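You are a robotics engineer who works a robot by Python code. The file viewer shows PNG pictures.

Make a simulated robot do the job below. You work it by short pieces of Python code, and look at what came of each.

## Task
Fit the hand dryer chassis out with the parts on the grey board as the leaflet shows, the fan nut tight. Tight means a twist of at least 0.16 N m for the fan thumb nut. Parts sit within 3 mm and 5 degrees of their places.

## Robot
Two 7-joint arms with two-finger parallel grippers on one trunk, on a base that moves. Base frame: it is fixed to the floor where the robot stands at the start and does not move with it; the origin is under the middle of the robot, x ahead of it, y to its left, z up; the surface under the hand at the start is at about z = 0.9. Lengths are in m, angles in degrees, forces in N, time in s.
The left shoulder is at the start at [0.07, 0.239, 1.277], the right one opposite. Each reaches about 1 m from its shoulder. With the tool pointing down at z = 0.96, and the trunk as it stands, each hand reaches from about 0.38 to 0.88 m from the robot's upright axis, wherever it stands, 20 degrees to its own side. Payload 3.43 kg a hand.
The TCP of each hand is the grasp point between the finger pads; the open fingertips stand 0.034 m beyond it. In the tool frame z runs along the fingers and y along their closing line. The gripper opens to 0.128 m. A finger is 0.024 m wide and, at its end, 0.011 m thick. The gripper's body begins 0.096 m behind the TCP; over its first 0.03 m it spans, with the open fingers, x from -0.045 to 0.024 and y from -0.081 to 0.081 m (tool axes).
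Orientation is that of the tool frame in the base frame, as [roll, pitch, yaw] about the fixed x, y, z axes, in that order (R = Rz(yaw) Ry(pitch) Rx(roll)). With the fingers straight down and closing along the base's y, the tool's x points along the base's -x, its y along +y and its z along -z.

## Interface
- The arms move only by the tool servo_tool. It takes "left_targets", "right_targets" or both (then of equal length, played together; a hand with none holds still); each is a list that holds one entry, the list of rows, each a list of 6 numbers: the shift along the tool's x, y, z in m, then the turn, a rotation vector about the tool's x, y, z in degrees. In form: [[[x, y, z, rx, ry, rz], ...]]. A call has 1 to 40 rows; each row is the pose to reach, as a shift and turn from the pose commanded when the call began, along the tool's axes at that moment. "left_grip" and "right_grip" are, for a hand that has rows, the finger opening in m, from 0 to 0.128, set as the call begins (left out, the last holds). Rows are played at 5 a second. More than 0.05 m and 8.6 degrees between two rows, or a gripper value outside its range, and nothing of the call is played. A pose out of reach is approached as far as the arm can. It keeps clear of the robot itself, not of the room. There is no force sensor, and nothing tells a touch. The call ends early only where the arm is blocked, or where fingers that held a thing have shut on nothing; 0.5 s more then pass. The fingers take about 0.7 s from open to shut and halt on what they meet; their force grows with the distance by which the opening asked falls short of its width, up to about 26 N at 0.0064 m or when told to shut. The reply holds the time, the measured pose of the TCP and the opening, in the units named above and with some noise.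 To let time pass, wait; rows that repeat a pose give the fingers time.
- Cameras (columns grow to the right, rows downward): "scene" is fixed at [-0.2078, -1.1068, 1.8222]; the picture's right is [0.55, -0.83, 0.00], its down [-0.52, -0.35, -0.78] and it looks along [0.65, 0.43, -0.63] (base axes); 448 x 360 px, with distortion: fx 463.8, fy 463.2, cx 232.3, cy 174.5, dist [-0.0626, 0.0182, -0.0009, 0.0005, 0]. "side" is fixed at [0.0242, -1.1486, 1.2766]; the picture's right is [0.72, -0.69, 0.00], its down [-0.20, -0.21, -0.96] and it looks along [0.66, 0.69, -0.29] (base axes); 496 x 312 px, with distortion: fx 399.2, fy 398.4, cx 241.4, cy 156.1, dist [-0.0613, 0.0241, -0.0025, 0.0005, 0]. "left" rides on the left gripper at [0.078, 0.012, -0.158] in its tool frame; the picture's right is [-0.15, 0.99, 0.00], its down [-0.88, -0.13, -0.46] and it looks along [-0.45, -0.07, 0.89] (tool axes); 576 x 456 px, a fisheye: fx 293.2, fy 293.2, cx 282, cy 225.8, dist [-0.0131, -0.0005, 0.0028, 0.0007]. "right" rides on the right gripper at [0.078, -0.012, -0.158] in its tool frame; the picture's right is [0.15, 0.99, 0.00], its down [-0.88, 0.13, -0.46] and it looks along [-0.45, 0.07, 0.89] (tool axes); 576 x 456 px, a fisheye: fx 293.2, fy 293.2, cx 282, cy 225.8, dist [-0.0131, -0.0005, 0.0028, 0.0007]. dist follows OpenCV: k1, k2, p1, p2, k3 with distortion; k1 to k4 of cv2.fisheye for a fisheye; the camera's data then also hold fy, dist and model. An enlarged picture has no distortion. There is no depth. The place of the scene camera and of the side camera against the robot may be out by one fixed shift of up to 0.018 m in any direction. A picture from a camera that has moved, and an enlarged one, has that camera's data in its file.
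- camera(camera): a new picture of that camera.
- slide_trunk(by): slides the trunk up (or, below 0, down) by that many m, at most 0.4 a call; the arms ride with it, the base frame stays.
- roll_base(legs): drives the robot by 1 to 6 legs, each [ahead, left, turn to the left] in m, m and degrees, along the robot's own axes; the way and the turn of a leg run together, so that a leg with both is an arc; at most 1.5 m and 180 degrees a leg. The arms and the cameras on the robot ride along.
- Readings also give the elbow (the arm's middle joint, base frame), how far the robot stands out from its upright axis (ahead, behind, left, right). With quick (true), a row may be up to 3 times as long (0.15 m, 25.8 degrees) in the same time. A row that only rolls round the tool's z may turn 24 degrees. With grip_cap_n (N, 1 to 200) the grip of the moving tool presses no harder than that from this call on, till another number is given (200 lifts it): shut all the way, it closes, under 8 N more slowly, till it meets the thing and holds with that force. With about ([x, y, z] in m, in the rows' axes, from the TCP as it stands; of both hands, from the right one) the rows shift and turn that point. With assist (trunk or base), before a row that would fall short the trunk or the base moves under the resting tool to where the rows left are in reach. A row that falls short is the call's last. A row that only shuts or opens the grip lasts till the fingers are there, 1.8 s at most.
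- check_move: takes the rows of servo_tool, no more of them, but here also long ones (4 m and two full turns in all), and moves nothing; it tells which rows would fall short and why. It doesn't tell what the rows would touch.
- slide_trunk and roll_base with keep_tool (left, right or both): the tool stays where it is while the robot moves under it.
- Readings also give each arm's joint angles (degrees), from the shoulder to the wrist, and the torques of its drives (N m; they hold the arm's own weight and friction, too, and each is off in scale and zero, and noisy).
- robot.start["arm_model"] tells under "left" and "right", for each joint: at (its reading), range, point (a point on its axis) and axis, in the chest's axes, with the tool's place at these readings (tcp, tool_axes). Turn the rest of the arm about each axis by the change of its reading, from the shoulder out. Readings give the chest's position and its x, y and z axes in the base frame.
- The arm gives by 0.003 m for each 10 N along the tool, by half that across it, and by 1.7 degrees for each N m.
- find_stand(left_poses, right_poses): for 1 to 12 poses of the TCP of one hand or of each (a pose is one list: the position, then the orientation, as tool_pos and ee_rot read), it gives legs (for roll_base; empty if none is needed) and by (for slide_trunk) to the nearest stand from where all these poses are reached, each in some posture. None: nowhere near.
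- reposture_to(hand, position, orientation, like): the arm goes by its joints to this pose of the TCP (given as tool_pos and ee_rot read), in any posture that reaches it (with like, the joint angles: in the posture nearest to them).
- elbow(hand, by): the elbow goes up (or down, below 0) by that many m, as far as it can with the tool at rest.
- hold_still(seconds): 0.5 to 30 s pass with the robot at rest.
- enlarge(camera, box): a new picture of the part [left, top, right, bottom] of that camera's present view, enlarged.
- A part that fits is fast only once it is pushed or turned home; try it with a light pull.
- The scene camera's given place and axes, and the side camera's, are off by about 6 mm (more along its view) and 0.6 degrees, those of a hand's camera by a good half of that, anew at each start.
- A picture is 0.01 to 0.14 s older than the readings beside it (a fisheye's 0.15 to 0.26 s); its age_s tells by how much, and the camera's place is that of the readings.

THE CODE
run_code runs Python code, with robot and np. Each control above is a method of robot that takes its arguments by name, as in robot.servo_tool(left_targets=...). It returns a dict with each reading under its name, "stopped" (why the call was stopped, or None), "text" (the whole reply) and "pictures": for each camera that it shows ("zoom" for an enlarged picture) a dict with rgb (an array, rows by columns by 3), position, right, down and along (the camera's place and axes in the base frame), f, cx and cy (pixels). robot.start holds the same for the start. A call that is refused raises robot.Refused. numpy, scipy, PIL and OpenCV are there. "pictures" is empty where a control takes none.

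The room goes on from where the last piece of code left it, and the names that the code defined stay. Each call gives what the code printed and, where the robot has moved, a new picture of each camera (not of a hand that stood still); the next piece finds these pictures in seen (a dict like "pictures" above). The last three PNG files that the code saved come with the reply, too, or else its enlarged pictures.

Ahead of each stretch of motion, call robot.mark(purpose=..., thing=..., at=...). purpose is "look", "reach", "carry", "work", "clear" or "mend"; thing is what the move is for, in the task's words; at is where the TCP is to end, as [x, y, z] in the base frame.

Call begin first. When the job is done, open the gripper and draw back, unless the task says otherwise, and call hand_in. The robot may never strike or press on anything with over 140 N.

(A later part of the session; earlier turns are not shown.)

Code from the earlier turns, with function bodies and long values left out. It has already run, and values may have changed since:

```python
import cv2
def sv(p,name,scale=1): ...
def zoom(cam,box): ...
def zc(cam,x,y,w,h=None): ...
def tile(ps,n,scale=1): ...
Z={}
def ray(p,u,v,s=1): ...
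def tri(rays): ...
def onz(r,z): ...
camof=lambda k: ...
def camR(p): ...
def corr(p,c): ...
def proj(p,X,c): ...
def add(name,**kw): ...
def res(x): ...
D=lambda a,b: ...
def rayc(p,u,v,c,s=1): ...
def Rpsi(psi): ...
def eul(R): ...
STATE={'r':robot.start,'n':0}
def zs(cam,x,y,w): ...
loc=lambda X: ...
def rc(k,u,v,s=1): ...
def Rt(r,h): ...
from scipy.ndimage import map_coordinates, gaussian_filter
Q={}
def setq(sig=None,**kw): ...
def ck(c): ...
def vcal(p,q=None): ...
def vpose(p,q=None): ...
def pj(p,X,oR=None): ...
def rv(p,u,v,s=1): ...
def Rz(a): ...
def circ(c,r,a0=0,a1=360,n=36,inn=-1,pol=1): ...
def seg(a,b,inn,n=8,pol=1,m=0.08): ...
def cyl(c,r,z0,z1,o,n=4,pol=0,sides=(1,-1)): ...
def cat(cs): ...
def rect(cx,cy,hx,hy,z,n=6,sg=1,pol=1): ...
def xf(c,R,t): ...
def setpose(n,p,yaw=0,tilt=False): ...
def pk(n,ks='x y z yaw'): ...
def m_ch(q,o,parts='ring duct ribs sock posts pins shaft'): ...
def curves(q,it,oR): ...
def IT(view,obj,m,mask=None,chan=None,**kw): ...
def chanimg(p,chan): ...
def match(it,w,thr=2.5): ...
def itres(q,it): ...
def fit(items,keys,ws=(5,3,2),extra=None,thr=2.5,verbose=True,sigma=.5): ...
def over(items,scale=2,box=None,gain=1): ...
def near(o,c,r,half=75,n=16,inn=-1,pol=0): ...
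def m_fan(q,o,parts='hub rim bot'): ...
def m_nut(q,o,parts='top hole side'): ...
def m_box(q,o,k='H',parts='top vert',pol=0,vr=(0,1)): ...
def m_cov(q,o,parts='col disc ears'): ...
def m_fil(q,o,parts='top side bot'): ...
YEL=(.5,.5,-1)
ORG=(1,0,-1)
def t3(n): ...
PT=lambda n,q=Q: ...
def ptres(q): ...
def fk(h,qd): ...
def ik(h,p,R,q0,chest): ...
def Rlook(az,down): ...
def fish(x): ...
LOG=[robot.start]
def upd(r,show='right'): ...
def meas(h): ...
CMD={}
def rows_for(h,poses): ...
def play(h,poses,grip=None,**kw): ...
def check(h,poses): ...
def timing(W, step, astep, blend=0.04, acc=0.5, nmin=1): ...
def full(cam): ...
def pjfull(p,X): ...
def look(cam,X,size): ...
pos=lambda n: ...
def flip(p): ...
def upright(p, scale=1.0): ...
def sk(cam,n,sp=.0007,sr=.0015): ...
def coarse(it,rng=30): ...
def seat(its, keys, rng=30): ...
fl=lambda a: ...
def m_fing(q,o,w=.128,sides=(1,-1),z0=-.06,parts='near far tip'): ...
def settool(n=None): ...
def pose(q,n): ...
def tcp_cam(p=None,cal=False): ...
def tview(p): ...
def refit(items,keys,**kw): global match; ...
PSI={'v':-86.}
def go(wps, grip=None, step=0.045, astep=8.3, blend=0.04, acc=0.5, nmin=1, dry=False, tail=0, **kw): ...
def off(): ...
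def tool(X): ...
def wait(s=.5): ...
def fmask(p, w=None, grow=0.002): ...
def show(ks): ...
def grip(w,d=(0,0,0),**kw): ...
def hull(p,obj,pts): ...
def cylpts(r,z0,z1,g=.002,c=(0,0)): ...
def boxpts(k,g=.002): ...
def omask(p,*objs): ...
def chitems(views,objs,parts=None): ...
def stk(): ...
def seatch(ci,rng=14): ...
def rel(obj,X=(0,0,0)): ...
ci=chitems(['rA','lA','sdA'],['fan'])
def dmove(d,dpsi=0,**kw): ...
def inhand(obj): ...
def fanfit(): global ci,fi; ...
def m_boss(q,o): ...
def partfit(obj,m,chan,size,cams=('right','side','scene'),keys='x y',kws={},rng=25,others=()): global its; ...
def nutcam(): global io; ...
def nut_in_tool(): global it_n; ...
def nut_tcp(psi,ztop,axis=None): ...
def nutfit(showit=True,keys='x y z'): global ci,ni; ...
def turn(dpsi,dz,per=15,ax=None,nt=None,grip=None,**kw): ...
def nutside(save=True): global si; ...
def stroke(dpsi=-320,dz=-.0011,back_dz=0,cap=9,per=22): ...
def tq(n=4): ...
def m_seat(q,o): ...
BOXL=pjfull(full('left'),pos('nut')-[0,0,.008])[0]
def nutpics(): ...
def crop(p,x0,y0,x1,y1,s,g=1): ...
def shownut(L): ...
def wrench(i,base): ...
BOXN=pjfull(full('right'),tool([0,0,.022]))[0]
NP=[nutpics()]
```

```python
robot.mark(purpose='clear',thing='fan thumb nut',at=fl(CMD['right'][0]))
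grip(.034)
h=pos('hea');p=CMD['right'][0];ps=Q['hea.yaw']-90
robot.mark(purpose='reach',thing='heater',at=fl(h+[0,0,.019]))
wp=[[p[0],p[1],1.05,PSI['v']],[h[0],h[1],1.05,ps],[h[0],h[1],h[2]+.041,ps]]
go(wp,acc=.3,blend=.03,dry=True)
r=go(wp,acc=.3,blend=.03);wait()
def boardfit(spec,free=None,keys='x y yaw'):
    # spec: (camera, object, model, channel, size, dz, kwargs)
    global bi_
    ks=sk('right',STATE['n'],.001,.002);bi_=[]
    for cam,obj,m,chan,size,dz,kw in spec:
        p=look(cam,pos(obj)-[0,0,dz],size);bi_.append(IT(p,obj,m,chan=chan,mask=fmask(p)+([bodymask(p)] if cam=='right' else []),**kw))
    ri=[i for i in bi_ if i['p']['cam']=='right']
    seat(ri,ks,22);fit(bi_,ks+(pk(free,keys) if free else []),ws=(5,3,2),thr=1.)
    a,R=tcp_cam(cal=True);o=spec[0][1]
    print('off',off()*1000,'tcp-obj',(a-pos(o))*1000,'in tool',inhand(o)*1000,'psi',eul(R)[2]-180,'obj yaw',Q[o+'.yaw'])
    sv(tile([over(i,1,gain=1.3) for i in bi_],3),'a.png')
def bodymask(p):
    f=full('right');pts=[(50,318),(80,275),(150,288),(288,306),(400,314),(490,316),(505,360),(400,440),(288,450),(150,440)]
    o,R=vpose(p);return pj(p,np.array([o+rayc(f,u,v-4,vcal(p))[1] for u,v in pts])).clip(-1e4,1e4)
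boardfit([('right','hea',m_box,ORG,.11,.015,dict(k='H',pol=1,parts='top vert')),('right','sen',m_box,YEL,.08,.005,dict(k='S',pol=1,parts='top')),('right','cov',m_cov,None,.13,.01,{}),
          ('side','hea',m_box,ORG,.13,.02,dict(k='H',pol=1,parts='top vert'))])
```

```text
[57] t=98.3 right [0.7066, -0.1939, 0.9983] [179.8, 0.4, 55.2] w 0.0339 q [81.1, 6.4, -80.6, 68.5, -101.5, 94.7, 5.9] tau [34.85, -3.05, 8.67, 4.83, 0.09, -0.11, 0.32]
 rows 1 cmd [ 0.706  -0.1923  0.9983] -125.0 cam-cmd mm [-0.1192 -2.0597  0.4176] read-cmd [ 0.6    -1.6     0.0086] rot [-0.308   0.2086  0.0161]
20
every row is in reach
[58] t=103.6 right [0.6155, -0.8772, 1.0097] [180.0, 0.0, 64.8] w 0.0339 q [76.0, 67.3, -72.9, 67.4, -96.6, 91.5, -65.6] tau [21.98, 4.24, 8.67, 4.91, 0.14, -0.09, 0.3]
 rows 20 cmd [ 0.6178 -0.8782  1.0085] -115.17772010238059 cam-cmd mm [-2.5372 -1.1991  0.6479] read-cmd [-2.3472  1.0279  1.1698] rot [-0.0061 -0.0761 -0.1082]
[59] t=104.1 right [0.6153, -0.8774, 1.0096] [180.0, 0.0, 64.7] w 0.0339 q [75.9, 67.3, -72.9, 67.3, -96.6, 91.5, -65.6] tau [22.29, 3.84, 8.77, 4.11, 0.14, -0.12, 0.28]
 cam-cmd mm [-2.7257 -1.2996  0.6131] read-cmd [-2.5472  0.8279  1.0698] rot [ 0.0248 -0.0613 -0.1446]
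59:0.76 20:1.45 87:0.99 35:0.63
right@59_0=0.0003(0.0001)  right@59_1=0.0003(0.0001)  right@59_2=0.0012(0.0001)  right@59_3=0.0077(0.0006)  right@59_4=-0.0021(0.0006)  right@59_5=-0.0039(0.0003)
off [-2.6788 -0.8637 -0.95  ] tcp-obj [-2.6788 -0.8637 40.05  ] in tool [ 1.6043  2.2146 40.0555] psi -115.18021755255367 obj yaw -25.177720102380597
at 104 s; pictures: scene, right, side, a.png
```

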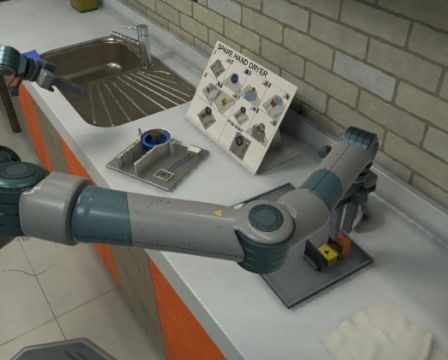

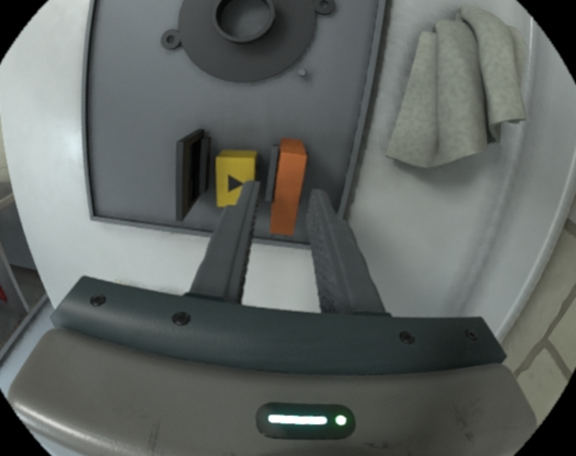

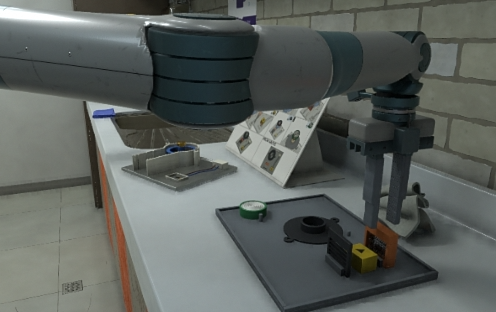

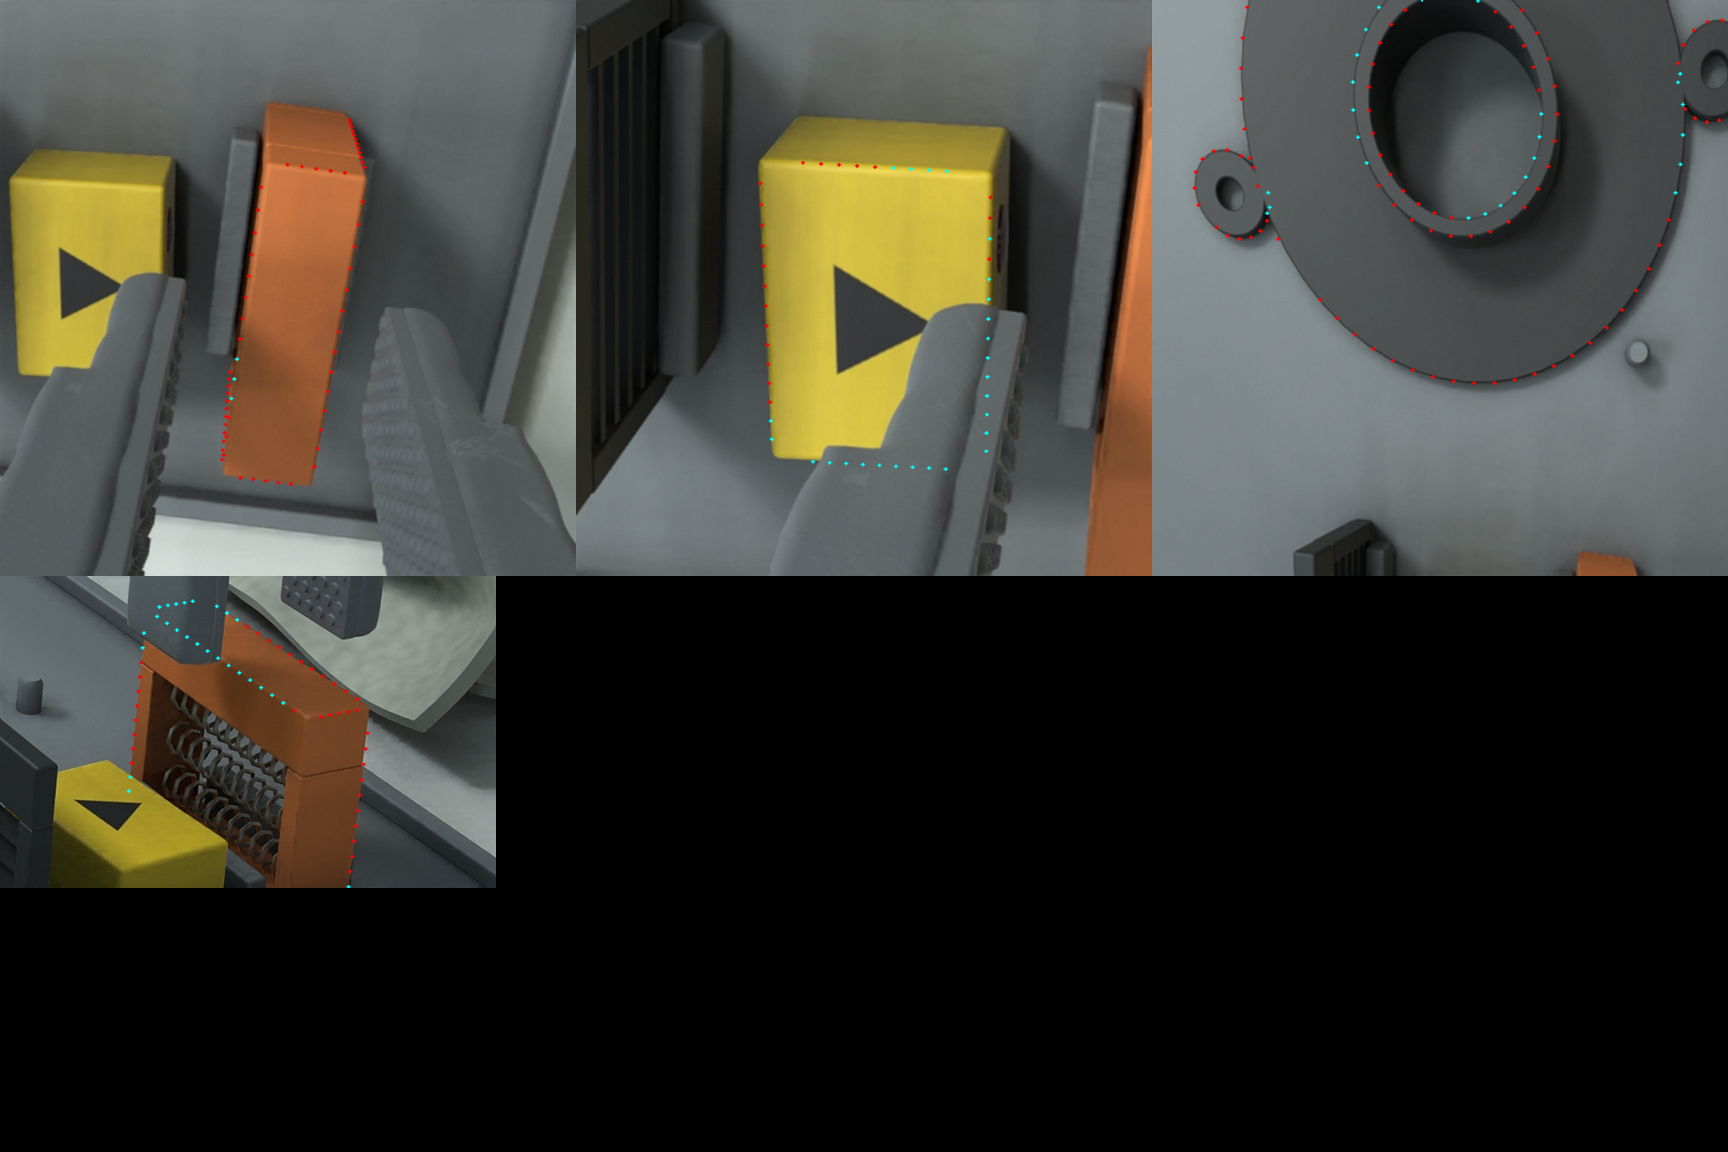

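```python
Z['gri_back']=look('right',pos('gri')-[0,0,.025],.1)
r=dmove([.0018,.0006,-.021],step=.007,acc=.4)
r=grip(0.);assert .014<r['right_grip_width']<.02
def chpt(x,y,z=0): R,t=pose(Q,'ch');return R@np.array([x,y,z])+t
t=chpt(Q['xh'],0)+[.001,-.001,0];p=CMD['right'][0];pc=Q['ch.yaw']-90
robot.mark(purpose='carry',thing='heater',at=fl([t[0],t[1],t[2]+.014+.019]))
r=go([[p[0],p[1],1.07,PSI['v']],[t[0],t[1],1.08,pc],[t[0],t[1],1.045,pc]],acc=.3,blend=.035);wait()
def objpose_from_tool(obj,X,yawoff):
    a,R=tcp_cam(cal=True);Ro=R@np.diag([-1,1,-1.])@Rz(yawoff);setpose(obj,a+R@np.array(X),np.degrees(np.arctan2(Ro[1,0],Ro[0,0])),tilt=True)
    Q[obj+'.rx']=float(np.degrees(-Ro[1,2]));Q[obj+'.ry']=float(np.degrees(Ro[0,2]))
def boxfit(obj,k,chan,X,yawoff,tgt,others=(),pol=1,parts=None,showit=True,hide=True,thr=1.):
    global ci,oi
    parts=parts or {'right':'top vert','left':'vert bot','side':'vert bot'}
    objpose_from_tool(obj,X,yawoff);T=chpt(*tgt);mid=(T+pos(obj))/2-[0,0,.01]
    Z['rA']=look('right',T+[.01,0,.0],.2);Z['lA']=look('left',mid+[.015,0,0],.16);Z['sdA']=look('side',mid+[.015,0,0],.22)
    ks=stk();ci=chitems(['rA','lA','sdA'],[obj,*others]);ci[0]['mask'].append(bodymask(Z['rA']));seatch(ci);fit(ci,ks,ws=(3,1.5),verbose=False)
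    objpose_from_tool(obj,X,yawoff);Z['rN']=look('right',pos(obj)-[0,0,.012],.095)
    oi=[IT(v,obj,m_box,chan=chan,k=k,pol=pol,parts=parts[Z[v]['cam']],mask=fmask(Z[v],grow=.001)) for v in('rN','lA','sdA') if Z[v]['cam'] in parts]
    fit(ci+oi,ks+pk(obj,'x y z yaw rx ry'),ws=(4,2.5,1.5),thr=thr,verbose=False)
    print(' '.join(f"{it['M'][0].sum()}:{np.sqrt(np.mean(itres(Q,it)**2)):.2f}" for it in ci+oi))
    print('top',(rel(obj)-tgt)*1000,'bottom',(rel(obj,[0,0,-Q[k+'h']])-tgt)*1000,'dyaw',(Q[obj+'.yaw']-Q['ch.yaw']+90)%180-90,'tilt',Q[obj+'.rx'],Q[obj+'.ry'],'\noff',off()*1000,'in hand',inhand(obj)*1000)
    if showit:
        sv(tile([over(ci[0],1.2),over(oi[0],1.2,gain=1.3)],2),'a.png');sv(flip(over([ci[1]]+[i for i in oi if i['p'] is Z['lA']],1.7,gain=1.2)),'b.png');sv(over([ci[2]]+[i for i in oi if i['p'] is Z['sdA']],2.2,gain=1.2),'c.png')
boxfit('hea','H',ORG,[0,0,.019],90,[Q['xh'],0,0])
```

```text
[60] t=105.4 right [0.6209, -0.8773, 0.988] [180.0, 0.0, 64.7] w 0.0339 q [74.1, 66.4, -73.2, 65.9, -96.7, 89.2, -66.0] tau [22.59, 4.6, 8.71, 4.7, 0.14, -0.24, 0.28]
 rows 5 cmd [ 0.6196 -0.8776  0.9875] -115.17772010238059 cam-cmd mm [ 0.5329  0.6536 -0.4444] read-cmd [1.2528 0.3279 0.4698] rot [ 0.0069 -0.013  -0.1507]
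[61] t=106.2 right [0.6213, -0.8774, 0.9884] [-179.9, 0.0, 64.7] w 0.017 q [74.1, 66.3, -73.2, 65.7, -96.7, 89.3, -66.2] tau [22.22, 4.64, 8.59, 4.74, 0.01, -0.2, 0.26]
 rows 1 cmd [ 0.6196 -0.8776  0.9875] -115.17772010238059 cam-cmd mm [ 0.9777  0.5292 -0.0723] read-cmd [1.6528 0.2279 0.8698] rot [ 0.0358  0.0121 -0.1401]
[62] t=111.4 right [0.6139, -0.1992, 1.0469] [-179.9, 0.0, 93.7] w 0.017 q [85.3, 13.0, -82.8, 91.7, -94.5, 96.3, -15.7] tau [32.07, -1.84, 9.66, 4.51, 0.2, -0.14, 0.2]
 rows 20 cmd [ 0.6142 -0.1981  1.045 ] -85.9573144417547 cam-cmd mm [-0.8933 -1.6986  0.6843] read-cmd [-0.3431 -1.0588  1.9   ] rot [-0.166   0.1331 -0.3218]
[63] t=111.9 right [0.6139, -0.1993, 1.0468] [-179.9, 0.0, 93.7] w 0.017 q [85.3, 13.0, -82.8, 91.7, -94.5, 96.3, -15.7] tau [32.86, -2.39, 9.48, 4.44, 0.13, -0.16, 0.23]
 cam-cmd mm [-0.8834 -1.7553  0.7028] read-cmd [-0.3431 -1.1588  1.8   ] rot [-0.1862  0.1639 -0.3257]
139:0.36 153:0.61 176:0.69 23:0.55 33:0.28 37:0.27
top [-0.5393 -2.2161 67.7475] bottom [-1.2479 -2.1281  8.6088] dyaw -0.1014121455507393 tilt 0.03666285732255211 0.6907607649507108 
off [-1.3904  0.5444  0.3437] in hand [-1.7422 -0.0721 19.9092]
at 112 s; pictures: scene, right, side, a.png, b.png, c.png
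```

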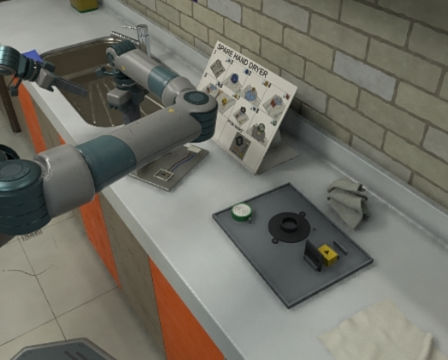

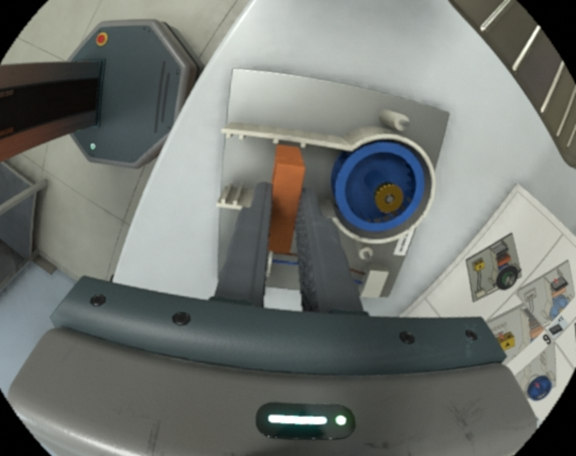

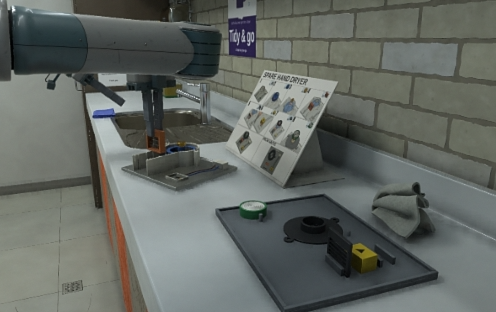

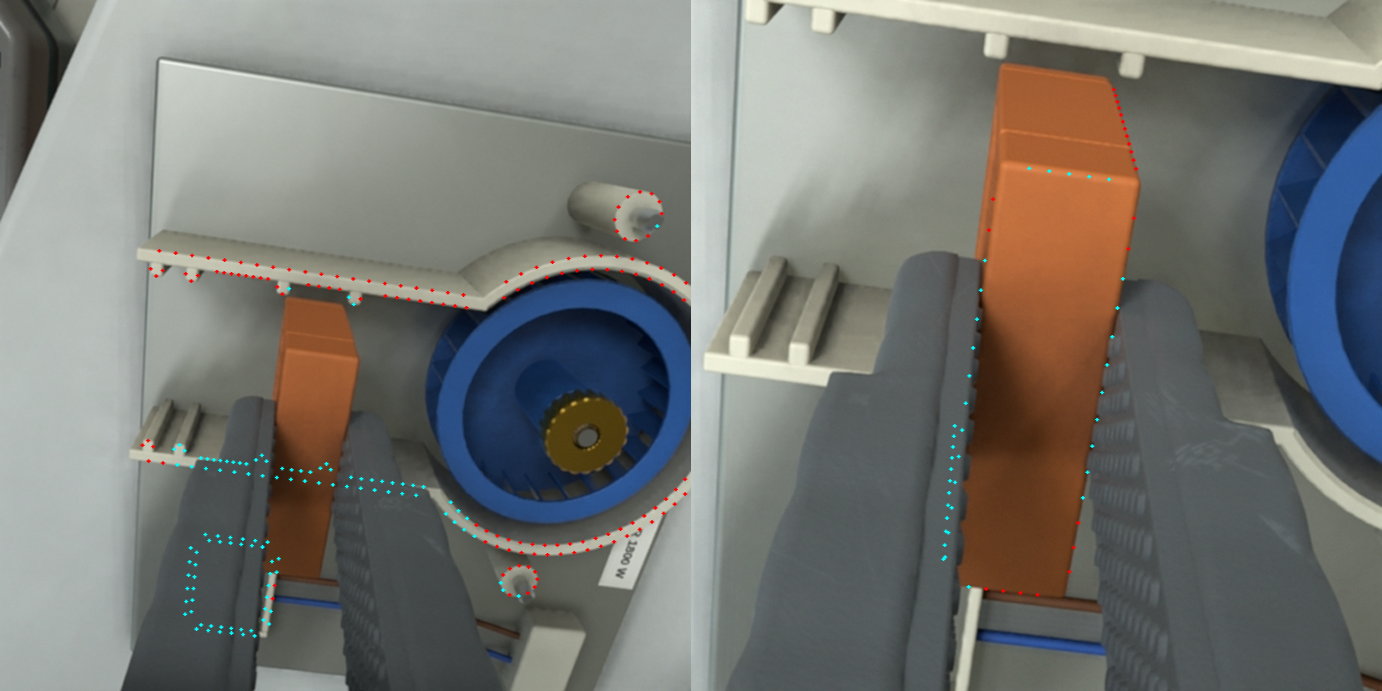

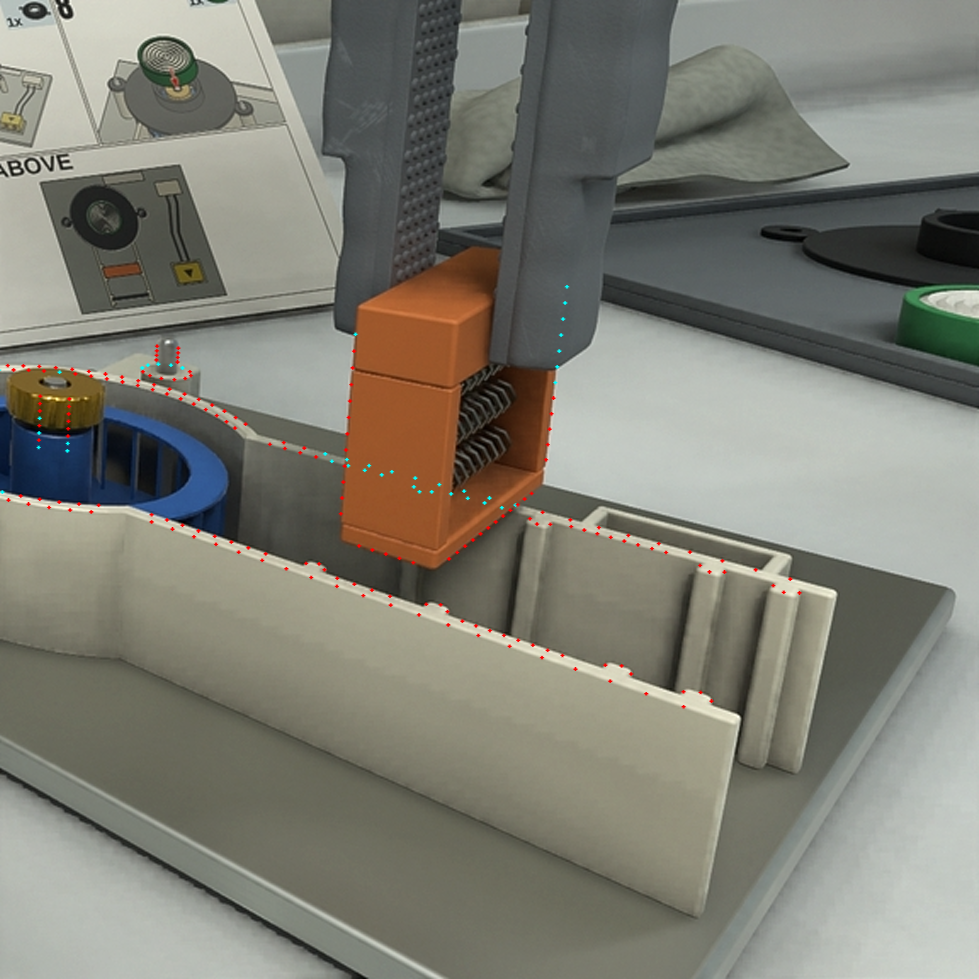

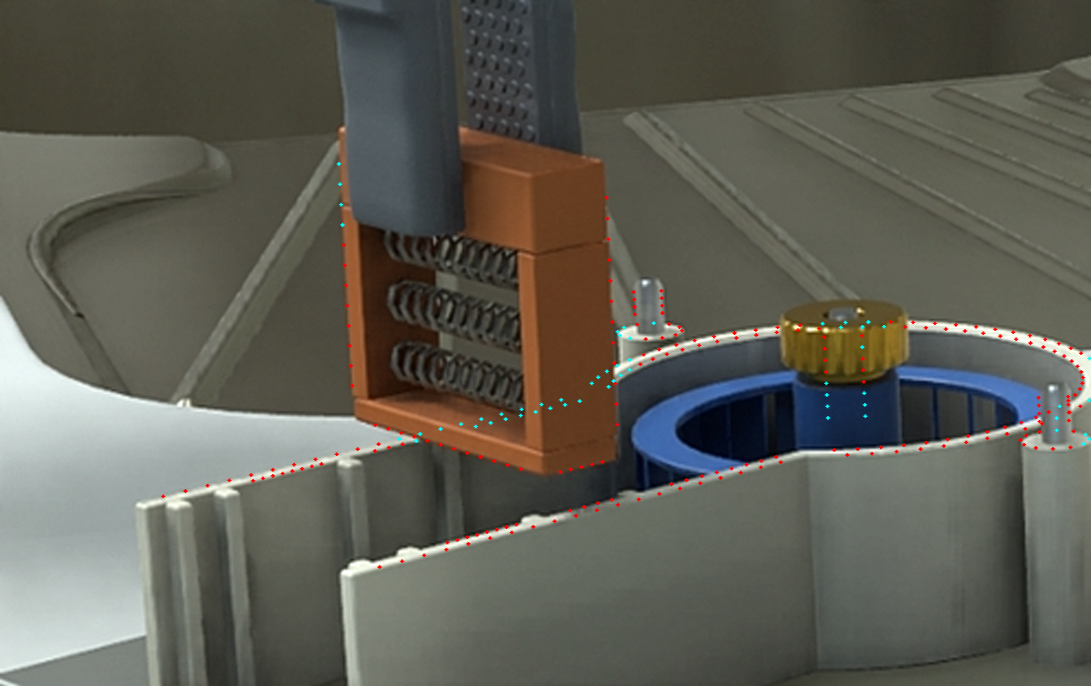

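```python
HT=np.array([-.0017,0,.020])
r=dmove([.0006,.0019,-.0058],step=.002)
boxfit('hea','H',ORG,HT,90,[Q['xh'],0,0],showit=False);sv(Z['gri_back'],'a.png',1.5)
```

```text
[64] t=113.2 right [0.6138, -0.1968, 1.0403] [-179.9, 0.1, 93.7] w 0.017 q [84.9, 12.7, -83.1, 91.2, -95.0, 95.9, -15.9] tau [32.19, -1.65, 9.34, 4.67, 0.09, -0.24, 0.3]
 rows 5 cmd [ 0.6148 -0.1962  1.0392] -85.9573144417547 cam-cmd mm [ 0.5597 -0.6403  1.0431] read-cmd [-1.0431 -0.5588  1.1   ] rot [-0.0799  0.2217 -0.2497]
125:0.33 151:0.59 168:0.72 22:0.68 33:0.53 37:0.45
top [ 0.8533  0.2551 63.1299] bottom [0.1756 0.2097 3.9908] dyaw 0.08443573333163101 tilt -0.09011765705363005 0.6517676041956997 
off [-0.7307  0.7683  2.0997] in hand [-1.3312 -0.07   20.4799]
at 113 s; pictures: scene, right, side, a.png
```

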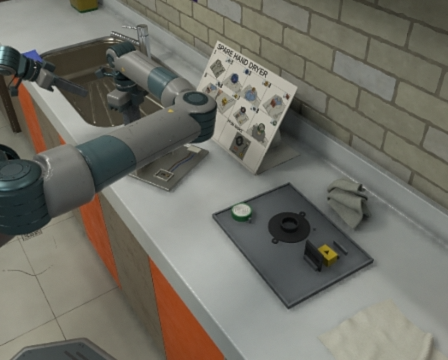

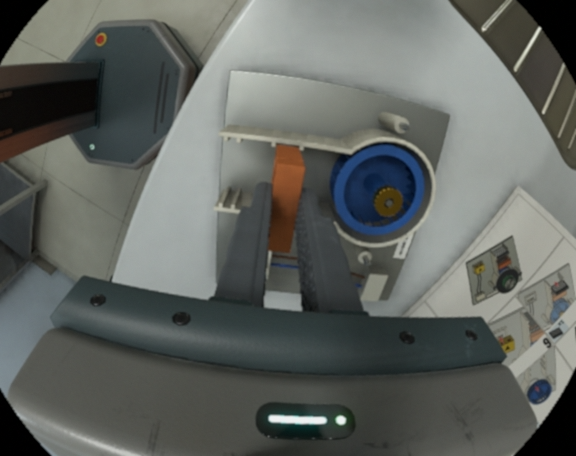

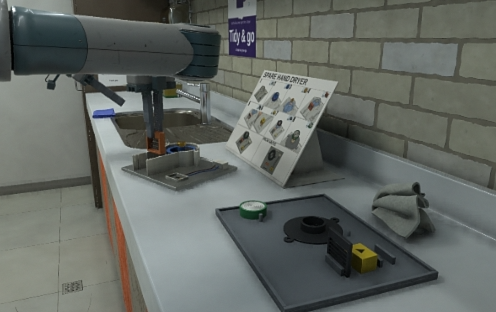

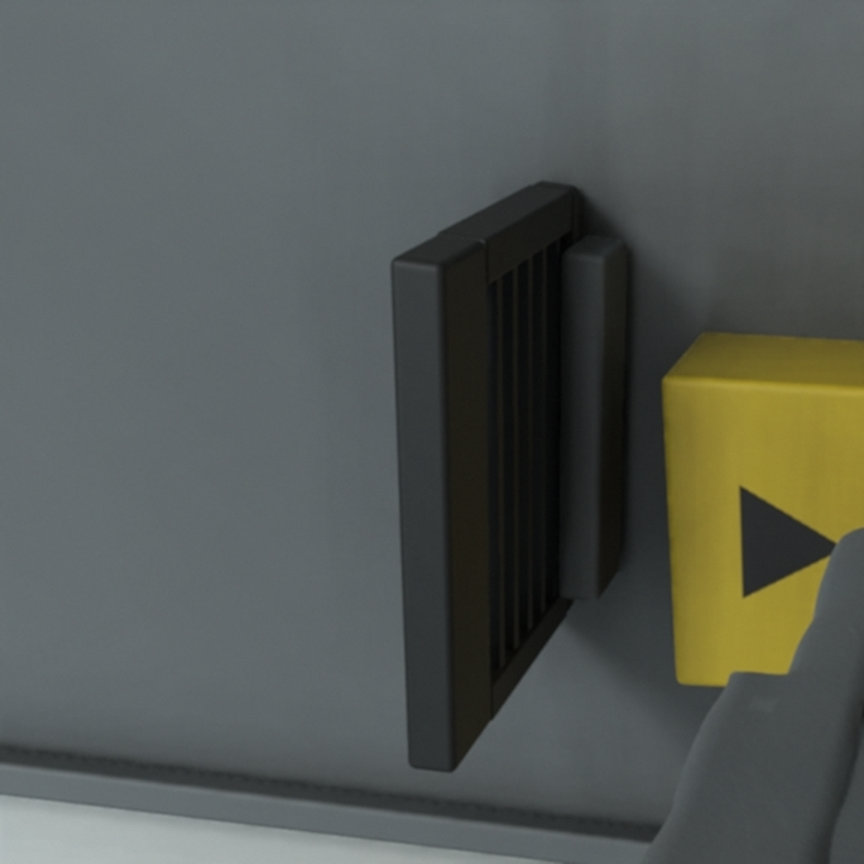

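```python
base=[STATE['n']-1,STATE['n']]
r=dmove([-.0002,-.0001,-.010],step=.004);F=wrench(STATE['n'],base);print('force',F)
if F[2]>-4:
    r=dmove([-.0005,0,-.0455],step=.009,acc=.4);print('force',wrench(STATE['n'],base))
PARTS2={'right':'top vert','left':'top','side':'top'}
boxfit('hea','H',ORG,HT,90,[Q['xh'],0,0],parts=PARTS2)
```

```text
[65] t=114.2 right [0.6163, -0.1972, 1.0294] [-179.8, 0.1, 93.7] w 0.017 q [84.2, 12.6, -83.6, 91.0, -95.7, 95.3, -16.0] tau [32.52, -2.92, 9.5, 4.2, 0.14, -0.3, 0.23]
 rows 4 cmd [ 0.6146 -0.1963  1.0292] -85.9573144417547 cam-cmd mm [ 2.1359 -1.0877  1.3578] read-cmd [ 1.6569 -0.8588  0.2   ] rot [-0.2995  0.1574 -0.3983]
force [-0.0238  0.544  -0.0537]
[66] t=116.0 right [0.6158, -0.196, 0.9909] [-179.9, 0.1, 93.9] w 0.017 q [81.2, 12.6, -85.5, 90.2, -98.6, 92.6, -16.8] tau [23.66, -3.6, 6.22, 3.75, -0.29, -1.19, 0.28]
 rows 7 cmd [ 0.6141 -0.1963  0.9837] -85.9573144417547 cam-cmd mm [ 1.7196 -1.6981  7.8377] read-cmd [1.6569 0.3412 7.2   ] rot [-0.175  -0.0087 -0.2311]
force [  2.1345   3.7874 -13.5484]
numpy/_core/fromnumeric.py:3860: RuntimeWarning: Mean of empty slice.
  return _methods._mean(a, axis=axis, dtype=dtype,
numpy/_core/_methods.py:144: RuntimeWarning: invalid value encountered in scalar divide
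  ret = ret.dtype.type(ret / rcount)
130:0.38 122:0.59 175:0.65 19:0.35 8:0.32 0:nan
top [ 0.5927  0.4761 13.8138] bottom [ -2.4425  -0.7632 -45.2382] dyaw -0.3167813065733469 tilt -1.4056449905236423 2.849936785201674 
off [-0.4727  1.0602  7.6165] in hand [-1.3303  0.0336 19.8125]
at 116 s; pictures: scene, right, side, a.png, b.png, c.png
```

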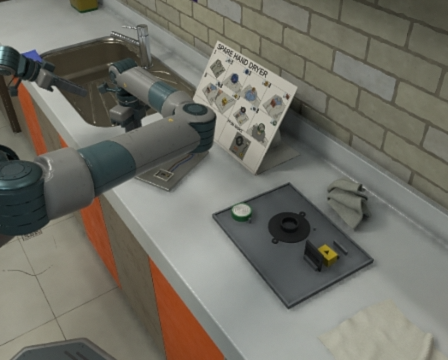

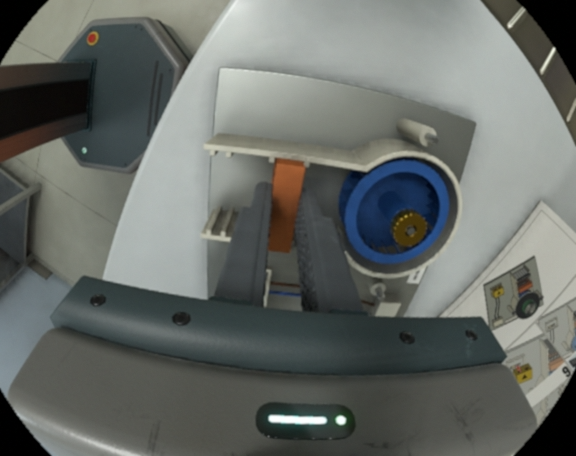

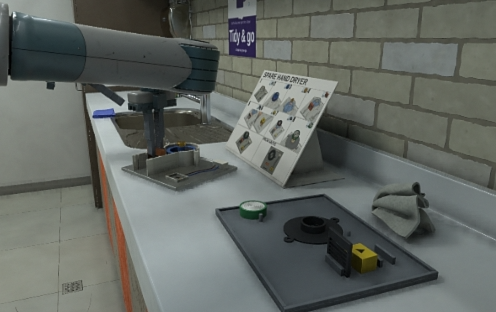

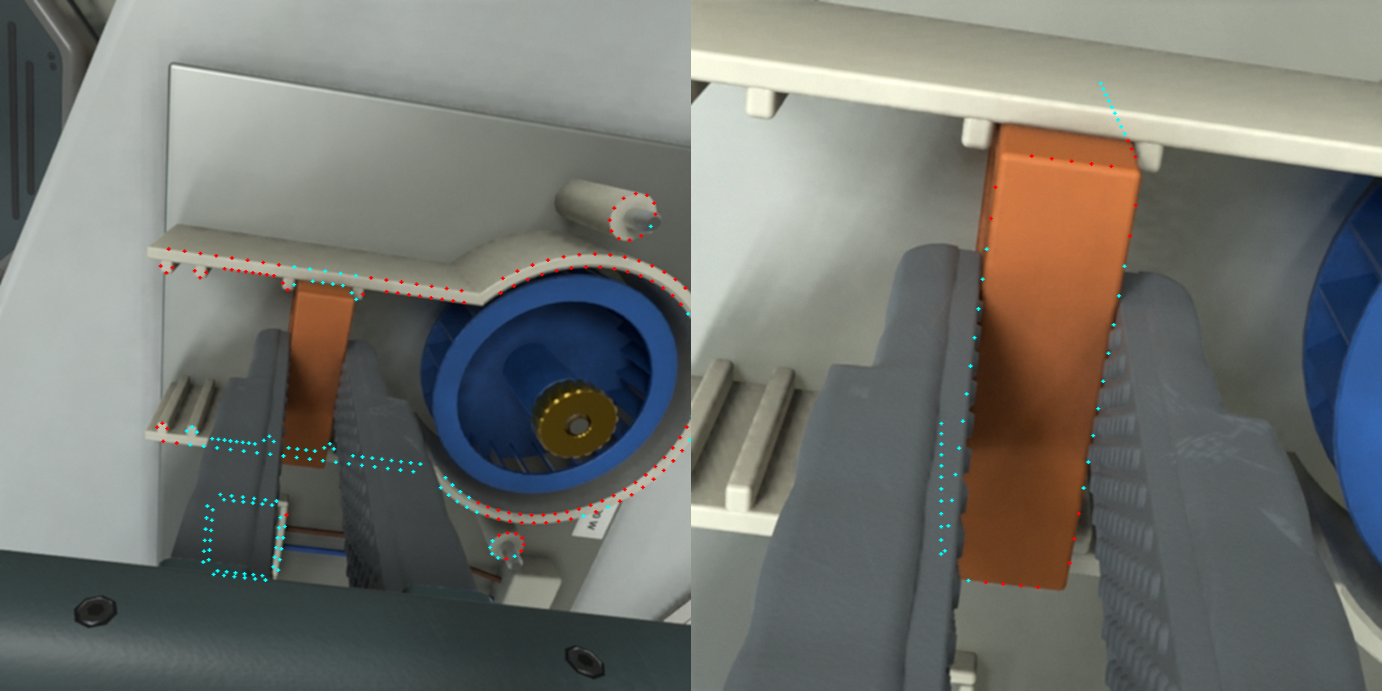

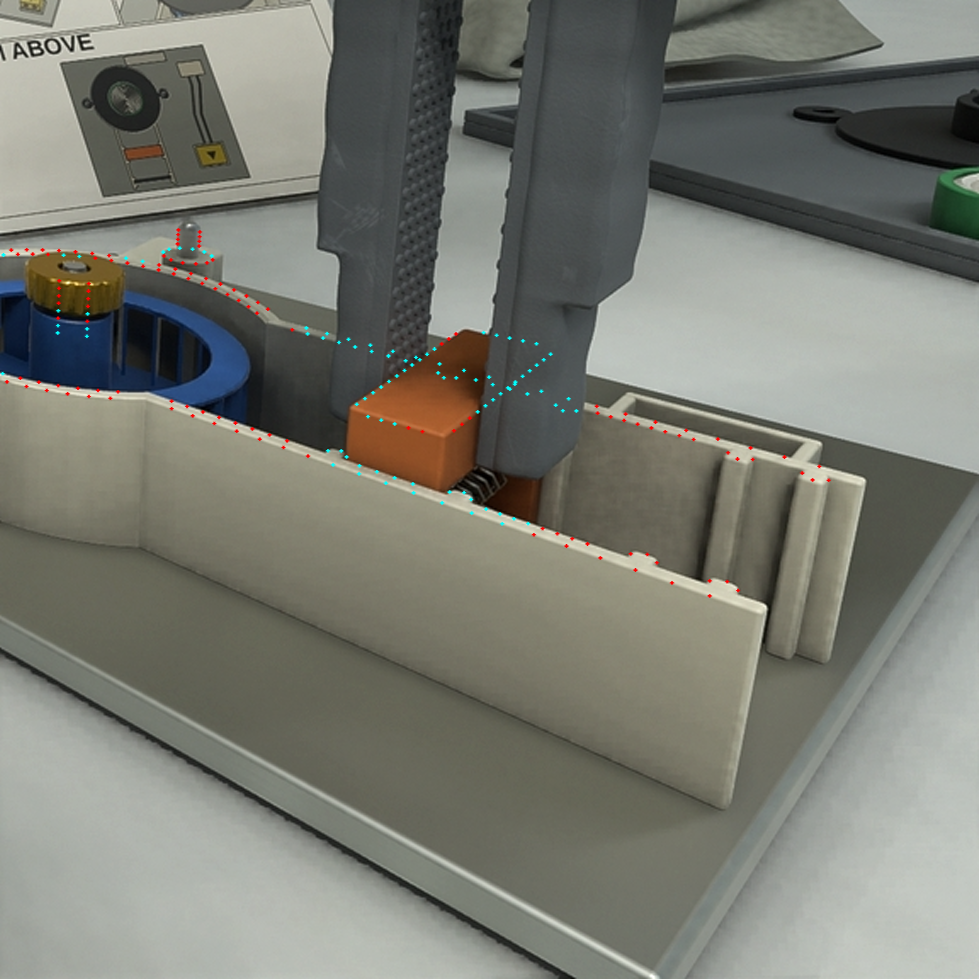

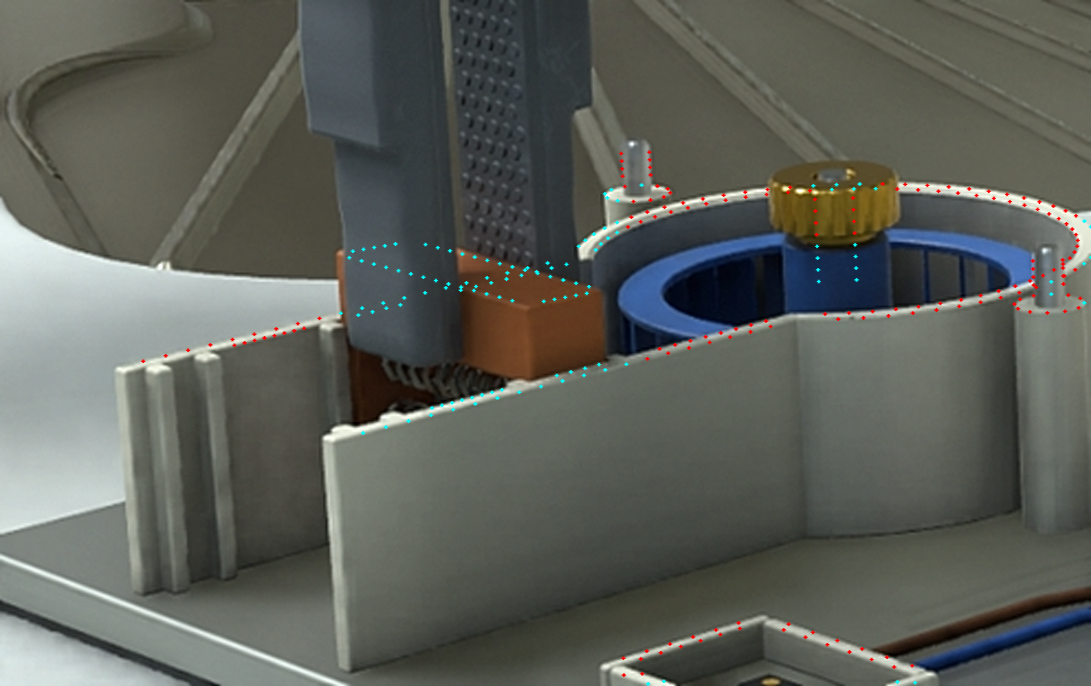

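```python
def sidebox(X,w=40): u,v=pjfull(full('side'),X)[0];return lambda:zs('side',u,v,w)
def shift(a,b,mask,chan):
    ga=chanimg(a,chan);gb=chanimg(b,chan);yy,xx=np.nonzero(mask);best=[]
    for dy in np.arange(-25,25.1,.25):
        v=map_coordinates(gb,[yy+dy,xx],order=1);best.append((np.corrcoef(v,ga[yy,xx])[0,1],dy))
    c,dy=max(best);return round(-dy/a['f']*np.linalg.norm(pos('ch')-a['position'])*.95*1000,2),round(c,3)
def around(p,X,r):
    u,v=pj(p,X)[0];yy,xx=np.mgrid[:p['rgb'].shape[0],:p['rgb'].shape[1]];return np.hypot(xx-u,yy-v)<r
X=chpt(Q['xh']+.005,-.028,.0135);sb=sidebox(X);A=sb()
robot.mark(purpose='work',thing='heater',at=fl(CMD['right'][0]+[0,0,.0075]))
r=dmove([0,0,.0093],step=.004);B=sb();print('force',wrench(STATE['n'],base),'rise',shift(A,B,around(A,X,25),ORG))
sv(tile([A,B],2,1.5),'a.png')
```

```text
[67] t=117.2 right [0.6155, -0.1963, 0.9923] [179.9, 0.3, 94.0] w 0.017 q [81.5, 12.7, -85.5, 91.0, -98.6, 92.9, -16.2] tau [33.01, -3.36, 10.08, 5.97, 0.61, -0.54, 0.39]
 rows 4 cmd [ 0.6141 -0.1963  0.993 ] -85.9573144417547 cam-cmd mm [ 0.0086 -1.5216 -0.6779] read-cmd [ 1.3569  0.0412 -0.7   ] rot [-0.2652 -0.2171 -0.145 ]
force [-1.7134  1.6638  1.5292] rise (np.float64(0.82), np.float64(0.998))
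at 117 s; pictures: scene, side, a.png
```

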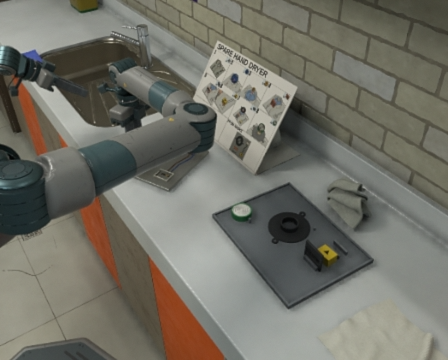

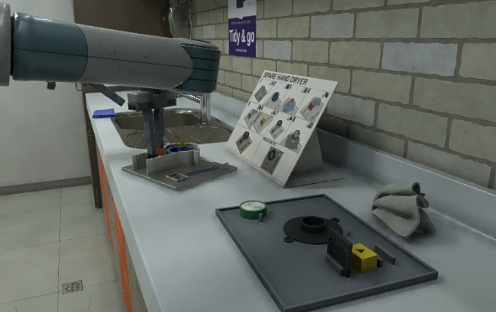

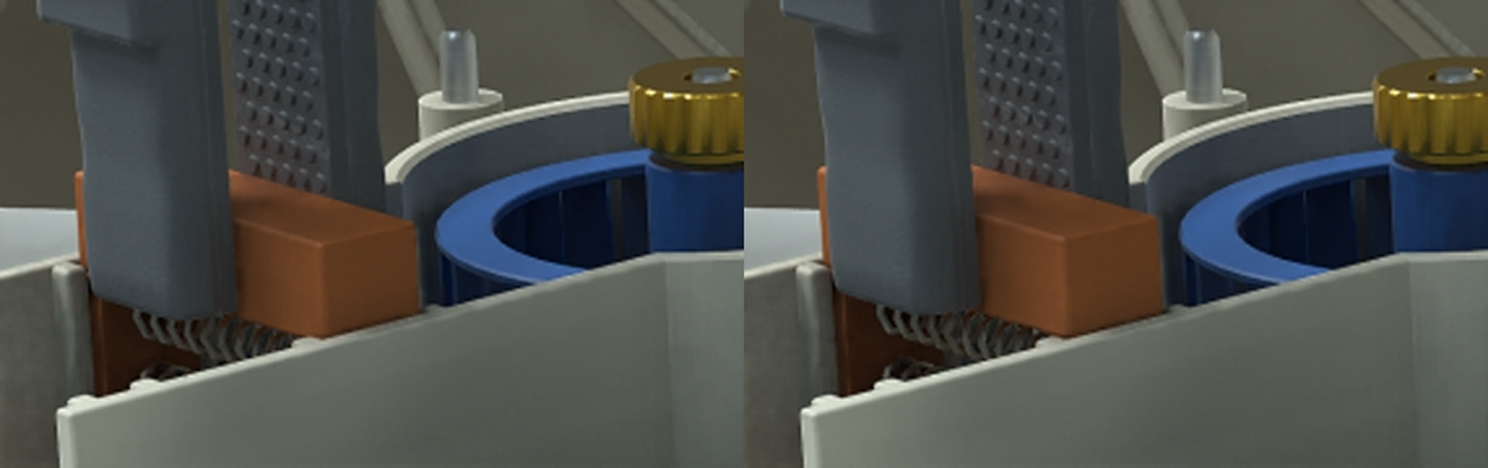

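```python
r=dmove([0,0,.0022],step=.004);B=sb();print('force',wrench(STATE['n'],base),'rise',shift(A,B,around(A,X,25),ORG))
```

```text
[68] t=117.9 right [0.6155, -0.1969, 0.9952] [-179.9, 0.4, 93.9] w 0.017 q [81.7, 12.7, -85.3, 90.7, -98.3, 93.1, -16.3] tau [33.55, -3.96, 10.1, 5.58, 0.27, -0.49, 0.35]
 rows 2 cmd [ 0.6141 -0.1963  0.9952] -85.9573144417547 cam-cmd mm [ 1.0403 -0.6695 -0.4672] read-cmd [ 1.3569 -0.5588  0.    ] rot [-0.1926  0.0892 -0.3124]
force [-0.6099  1.4857  1.5792] rise (np.float64(3.53), np.float64(0.984))
at 118 s; pictures: scene, side, 399_zoom.png
```

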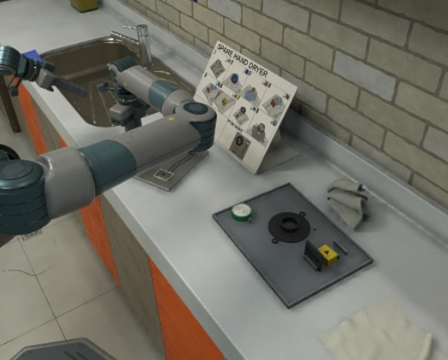

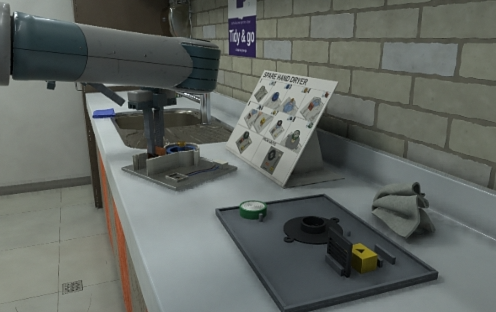

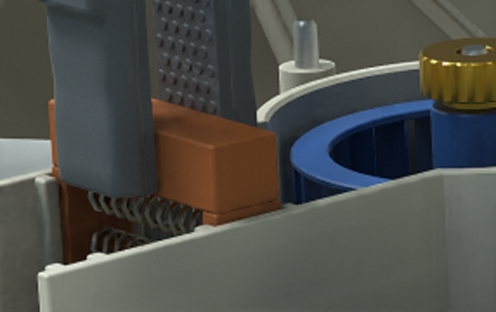

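```python
r=dmove([-.0003,-.0006,-.0165],step=.006);B=sb();print('force',wrench(STATE['n'],base),'rise',shift(A,B,around(A,X,25),ORG));B1=B
r=dmove([0,0,.015],step=.006);B=sb();print('force',wrench(STATE['n'],base),'rise',shift(A,B,around(A,X,25),ORG))
sv(tile([A,B1,B],3,1.2),'a.png')
```

```text
[69] t=118.8 right [0.6145, -0.1973, 0.9902] [179.7, 0.0, 93.8] w 0.017 q [81.2, 12.7, -85.5, 90.5, -99.0, 92.5, -16.6] tau [16.47, -3.14, 2.77, 3.38, 0.19, -0.83, 0.25]
 rows 4 cmd [ 0.6138 -0.1969  0.9787] -85.9573144417547 cam-cmd mm [ 0.2928 -1.6243 12.4991] read-cmd [ 0.6569 -0.3588 11.5   ] rot [-0.0836 -0.2874 -0.1528]
force [  0.2453   2.9972 -23.1461] rise (np.float64(-0.29), np.float64(0.987))
[70] t=120.0 right [0.6152, -0.1961, 0.9931] [-179.8, 0.2, 93.8] w 0.017 q [81.5, 12.7, -85.4, 90.6, -98.4, 92.9, -16.4] tau [33.37, -3.2, 9.8, 5.3, 0.15, -0.39, 0.31]
 rows 4 cmd [ 0.6138 -0.1969  0.9937] -85.9573144417547 cam-cmd mm [ 1.6313 -0.349   0.1708] read-cmd [ 1.3569  0.8412 -0.6   ] rot [-0.2313  0.1376 -0.2197]
force [-0.1805  0.9101  0.9699] rise (np.float64(1.35), np.float64(0.999))
at 120 s; pictures: scene, side, a.png
```

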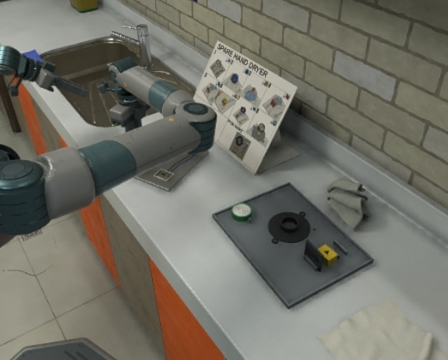

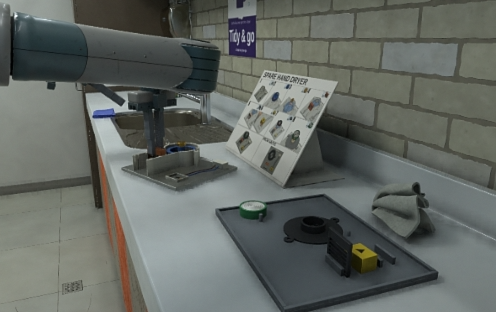

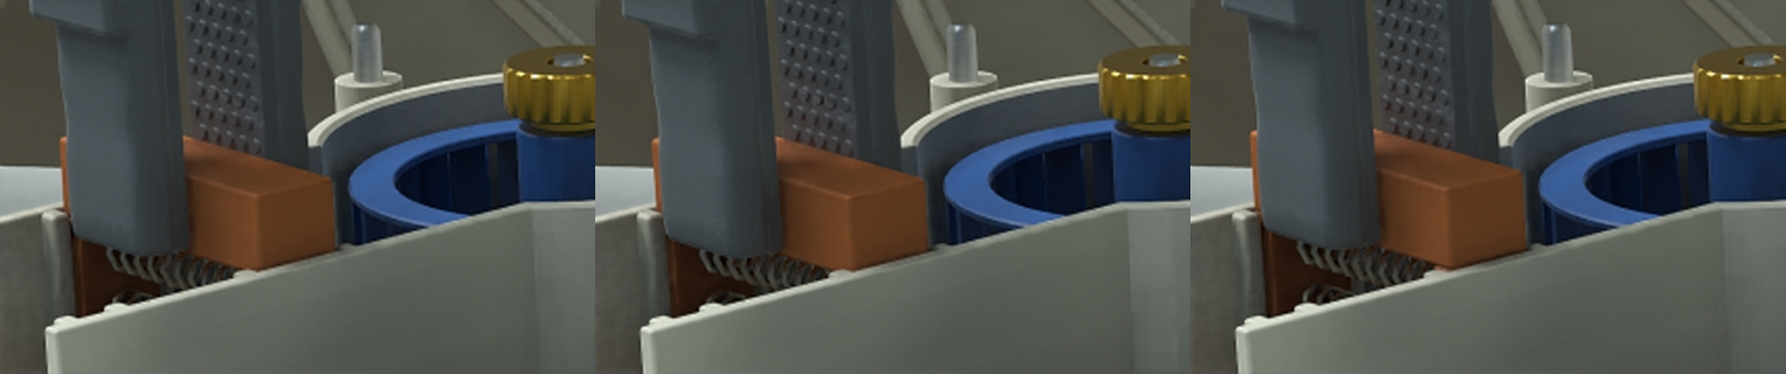

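```python
r=dmove([0,0,-.0035],step=.004)
robot.mark(purpose='clear',thing='heater',at=fl(CMD['right'][0]))
r=grip(.028)
a=zs('left',193,252,24);b=zs('left',196,205,24);c=zs('left',143,247,24)
sv(tile([flip(a),flip(b),flip(c)],3,1.1),'a.png')
d=zs('side',340,250,40);e=look('scene',pos('gri')-[0,0,.03],.08)
sv(tile([np.clip(d['rgb']*3.,0,255).astype(np.uint8),np.clip(e['rgb']*3.,0,255).astype(np.uint8)],2,1.8),'b.png')
sv(crop(Z['gri_back'],230,100,450,530,2.5,4),'c.png')
```

```text
[71] t=120.7 right [0.614, -0.1976, 0.9919] [-180.0, 0.3, 94.0] w 0.017 q [81.4, 12.7, -85.5, 90.9, -98.7, 92.7, -16.3] tau [30.41, -2.64, 9.16, 4.86, 0.34, -0.39, 0.21]
 rows 2 cmd [ 0.6138 -0.1969  0.9902] -85.9573144417547 cam-cmd mm [ 0.0771 -0.015   2.4649] read-cmd [ 0.1569 -0.6588  1.7   ] rot [-0.0998 -0.1049 -0.3114]
[72] t=121.5 right [0.6134, -0.1971, 0.9901] [-179.9, 0.3, 94.0] w 0.0279 q [81.3, 12.8, -85.6, 91.0, -98.7, 92.7, -16.2] tau [31.99, -2.07, 9.45, 4.56, 0.14, -0.14, 0.19]
 rows 1 cmd [ 0.6138 -0.1969  0.9902] -85.9573144417547 cam-cmd mm [-0.0897 -0.7794 -0.5936] read-cmd [-0.4431 -0.1588 -0.1   ] rot [-0.1648  0.051  -0.2643]
at 122 s; pictures: scene, right, side, a.png, b.png, c.png
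```

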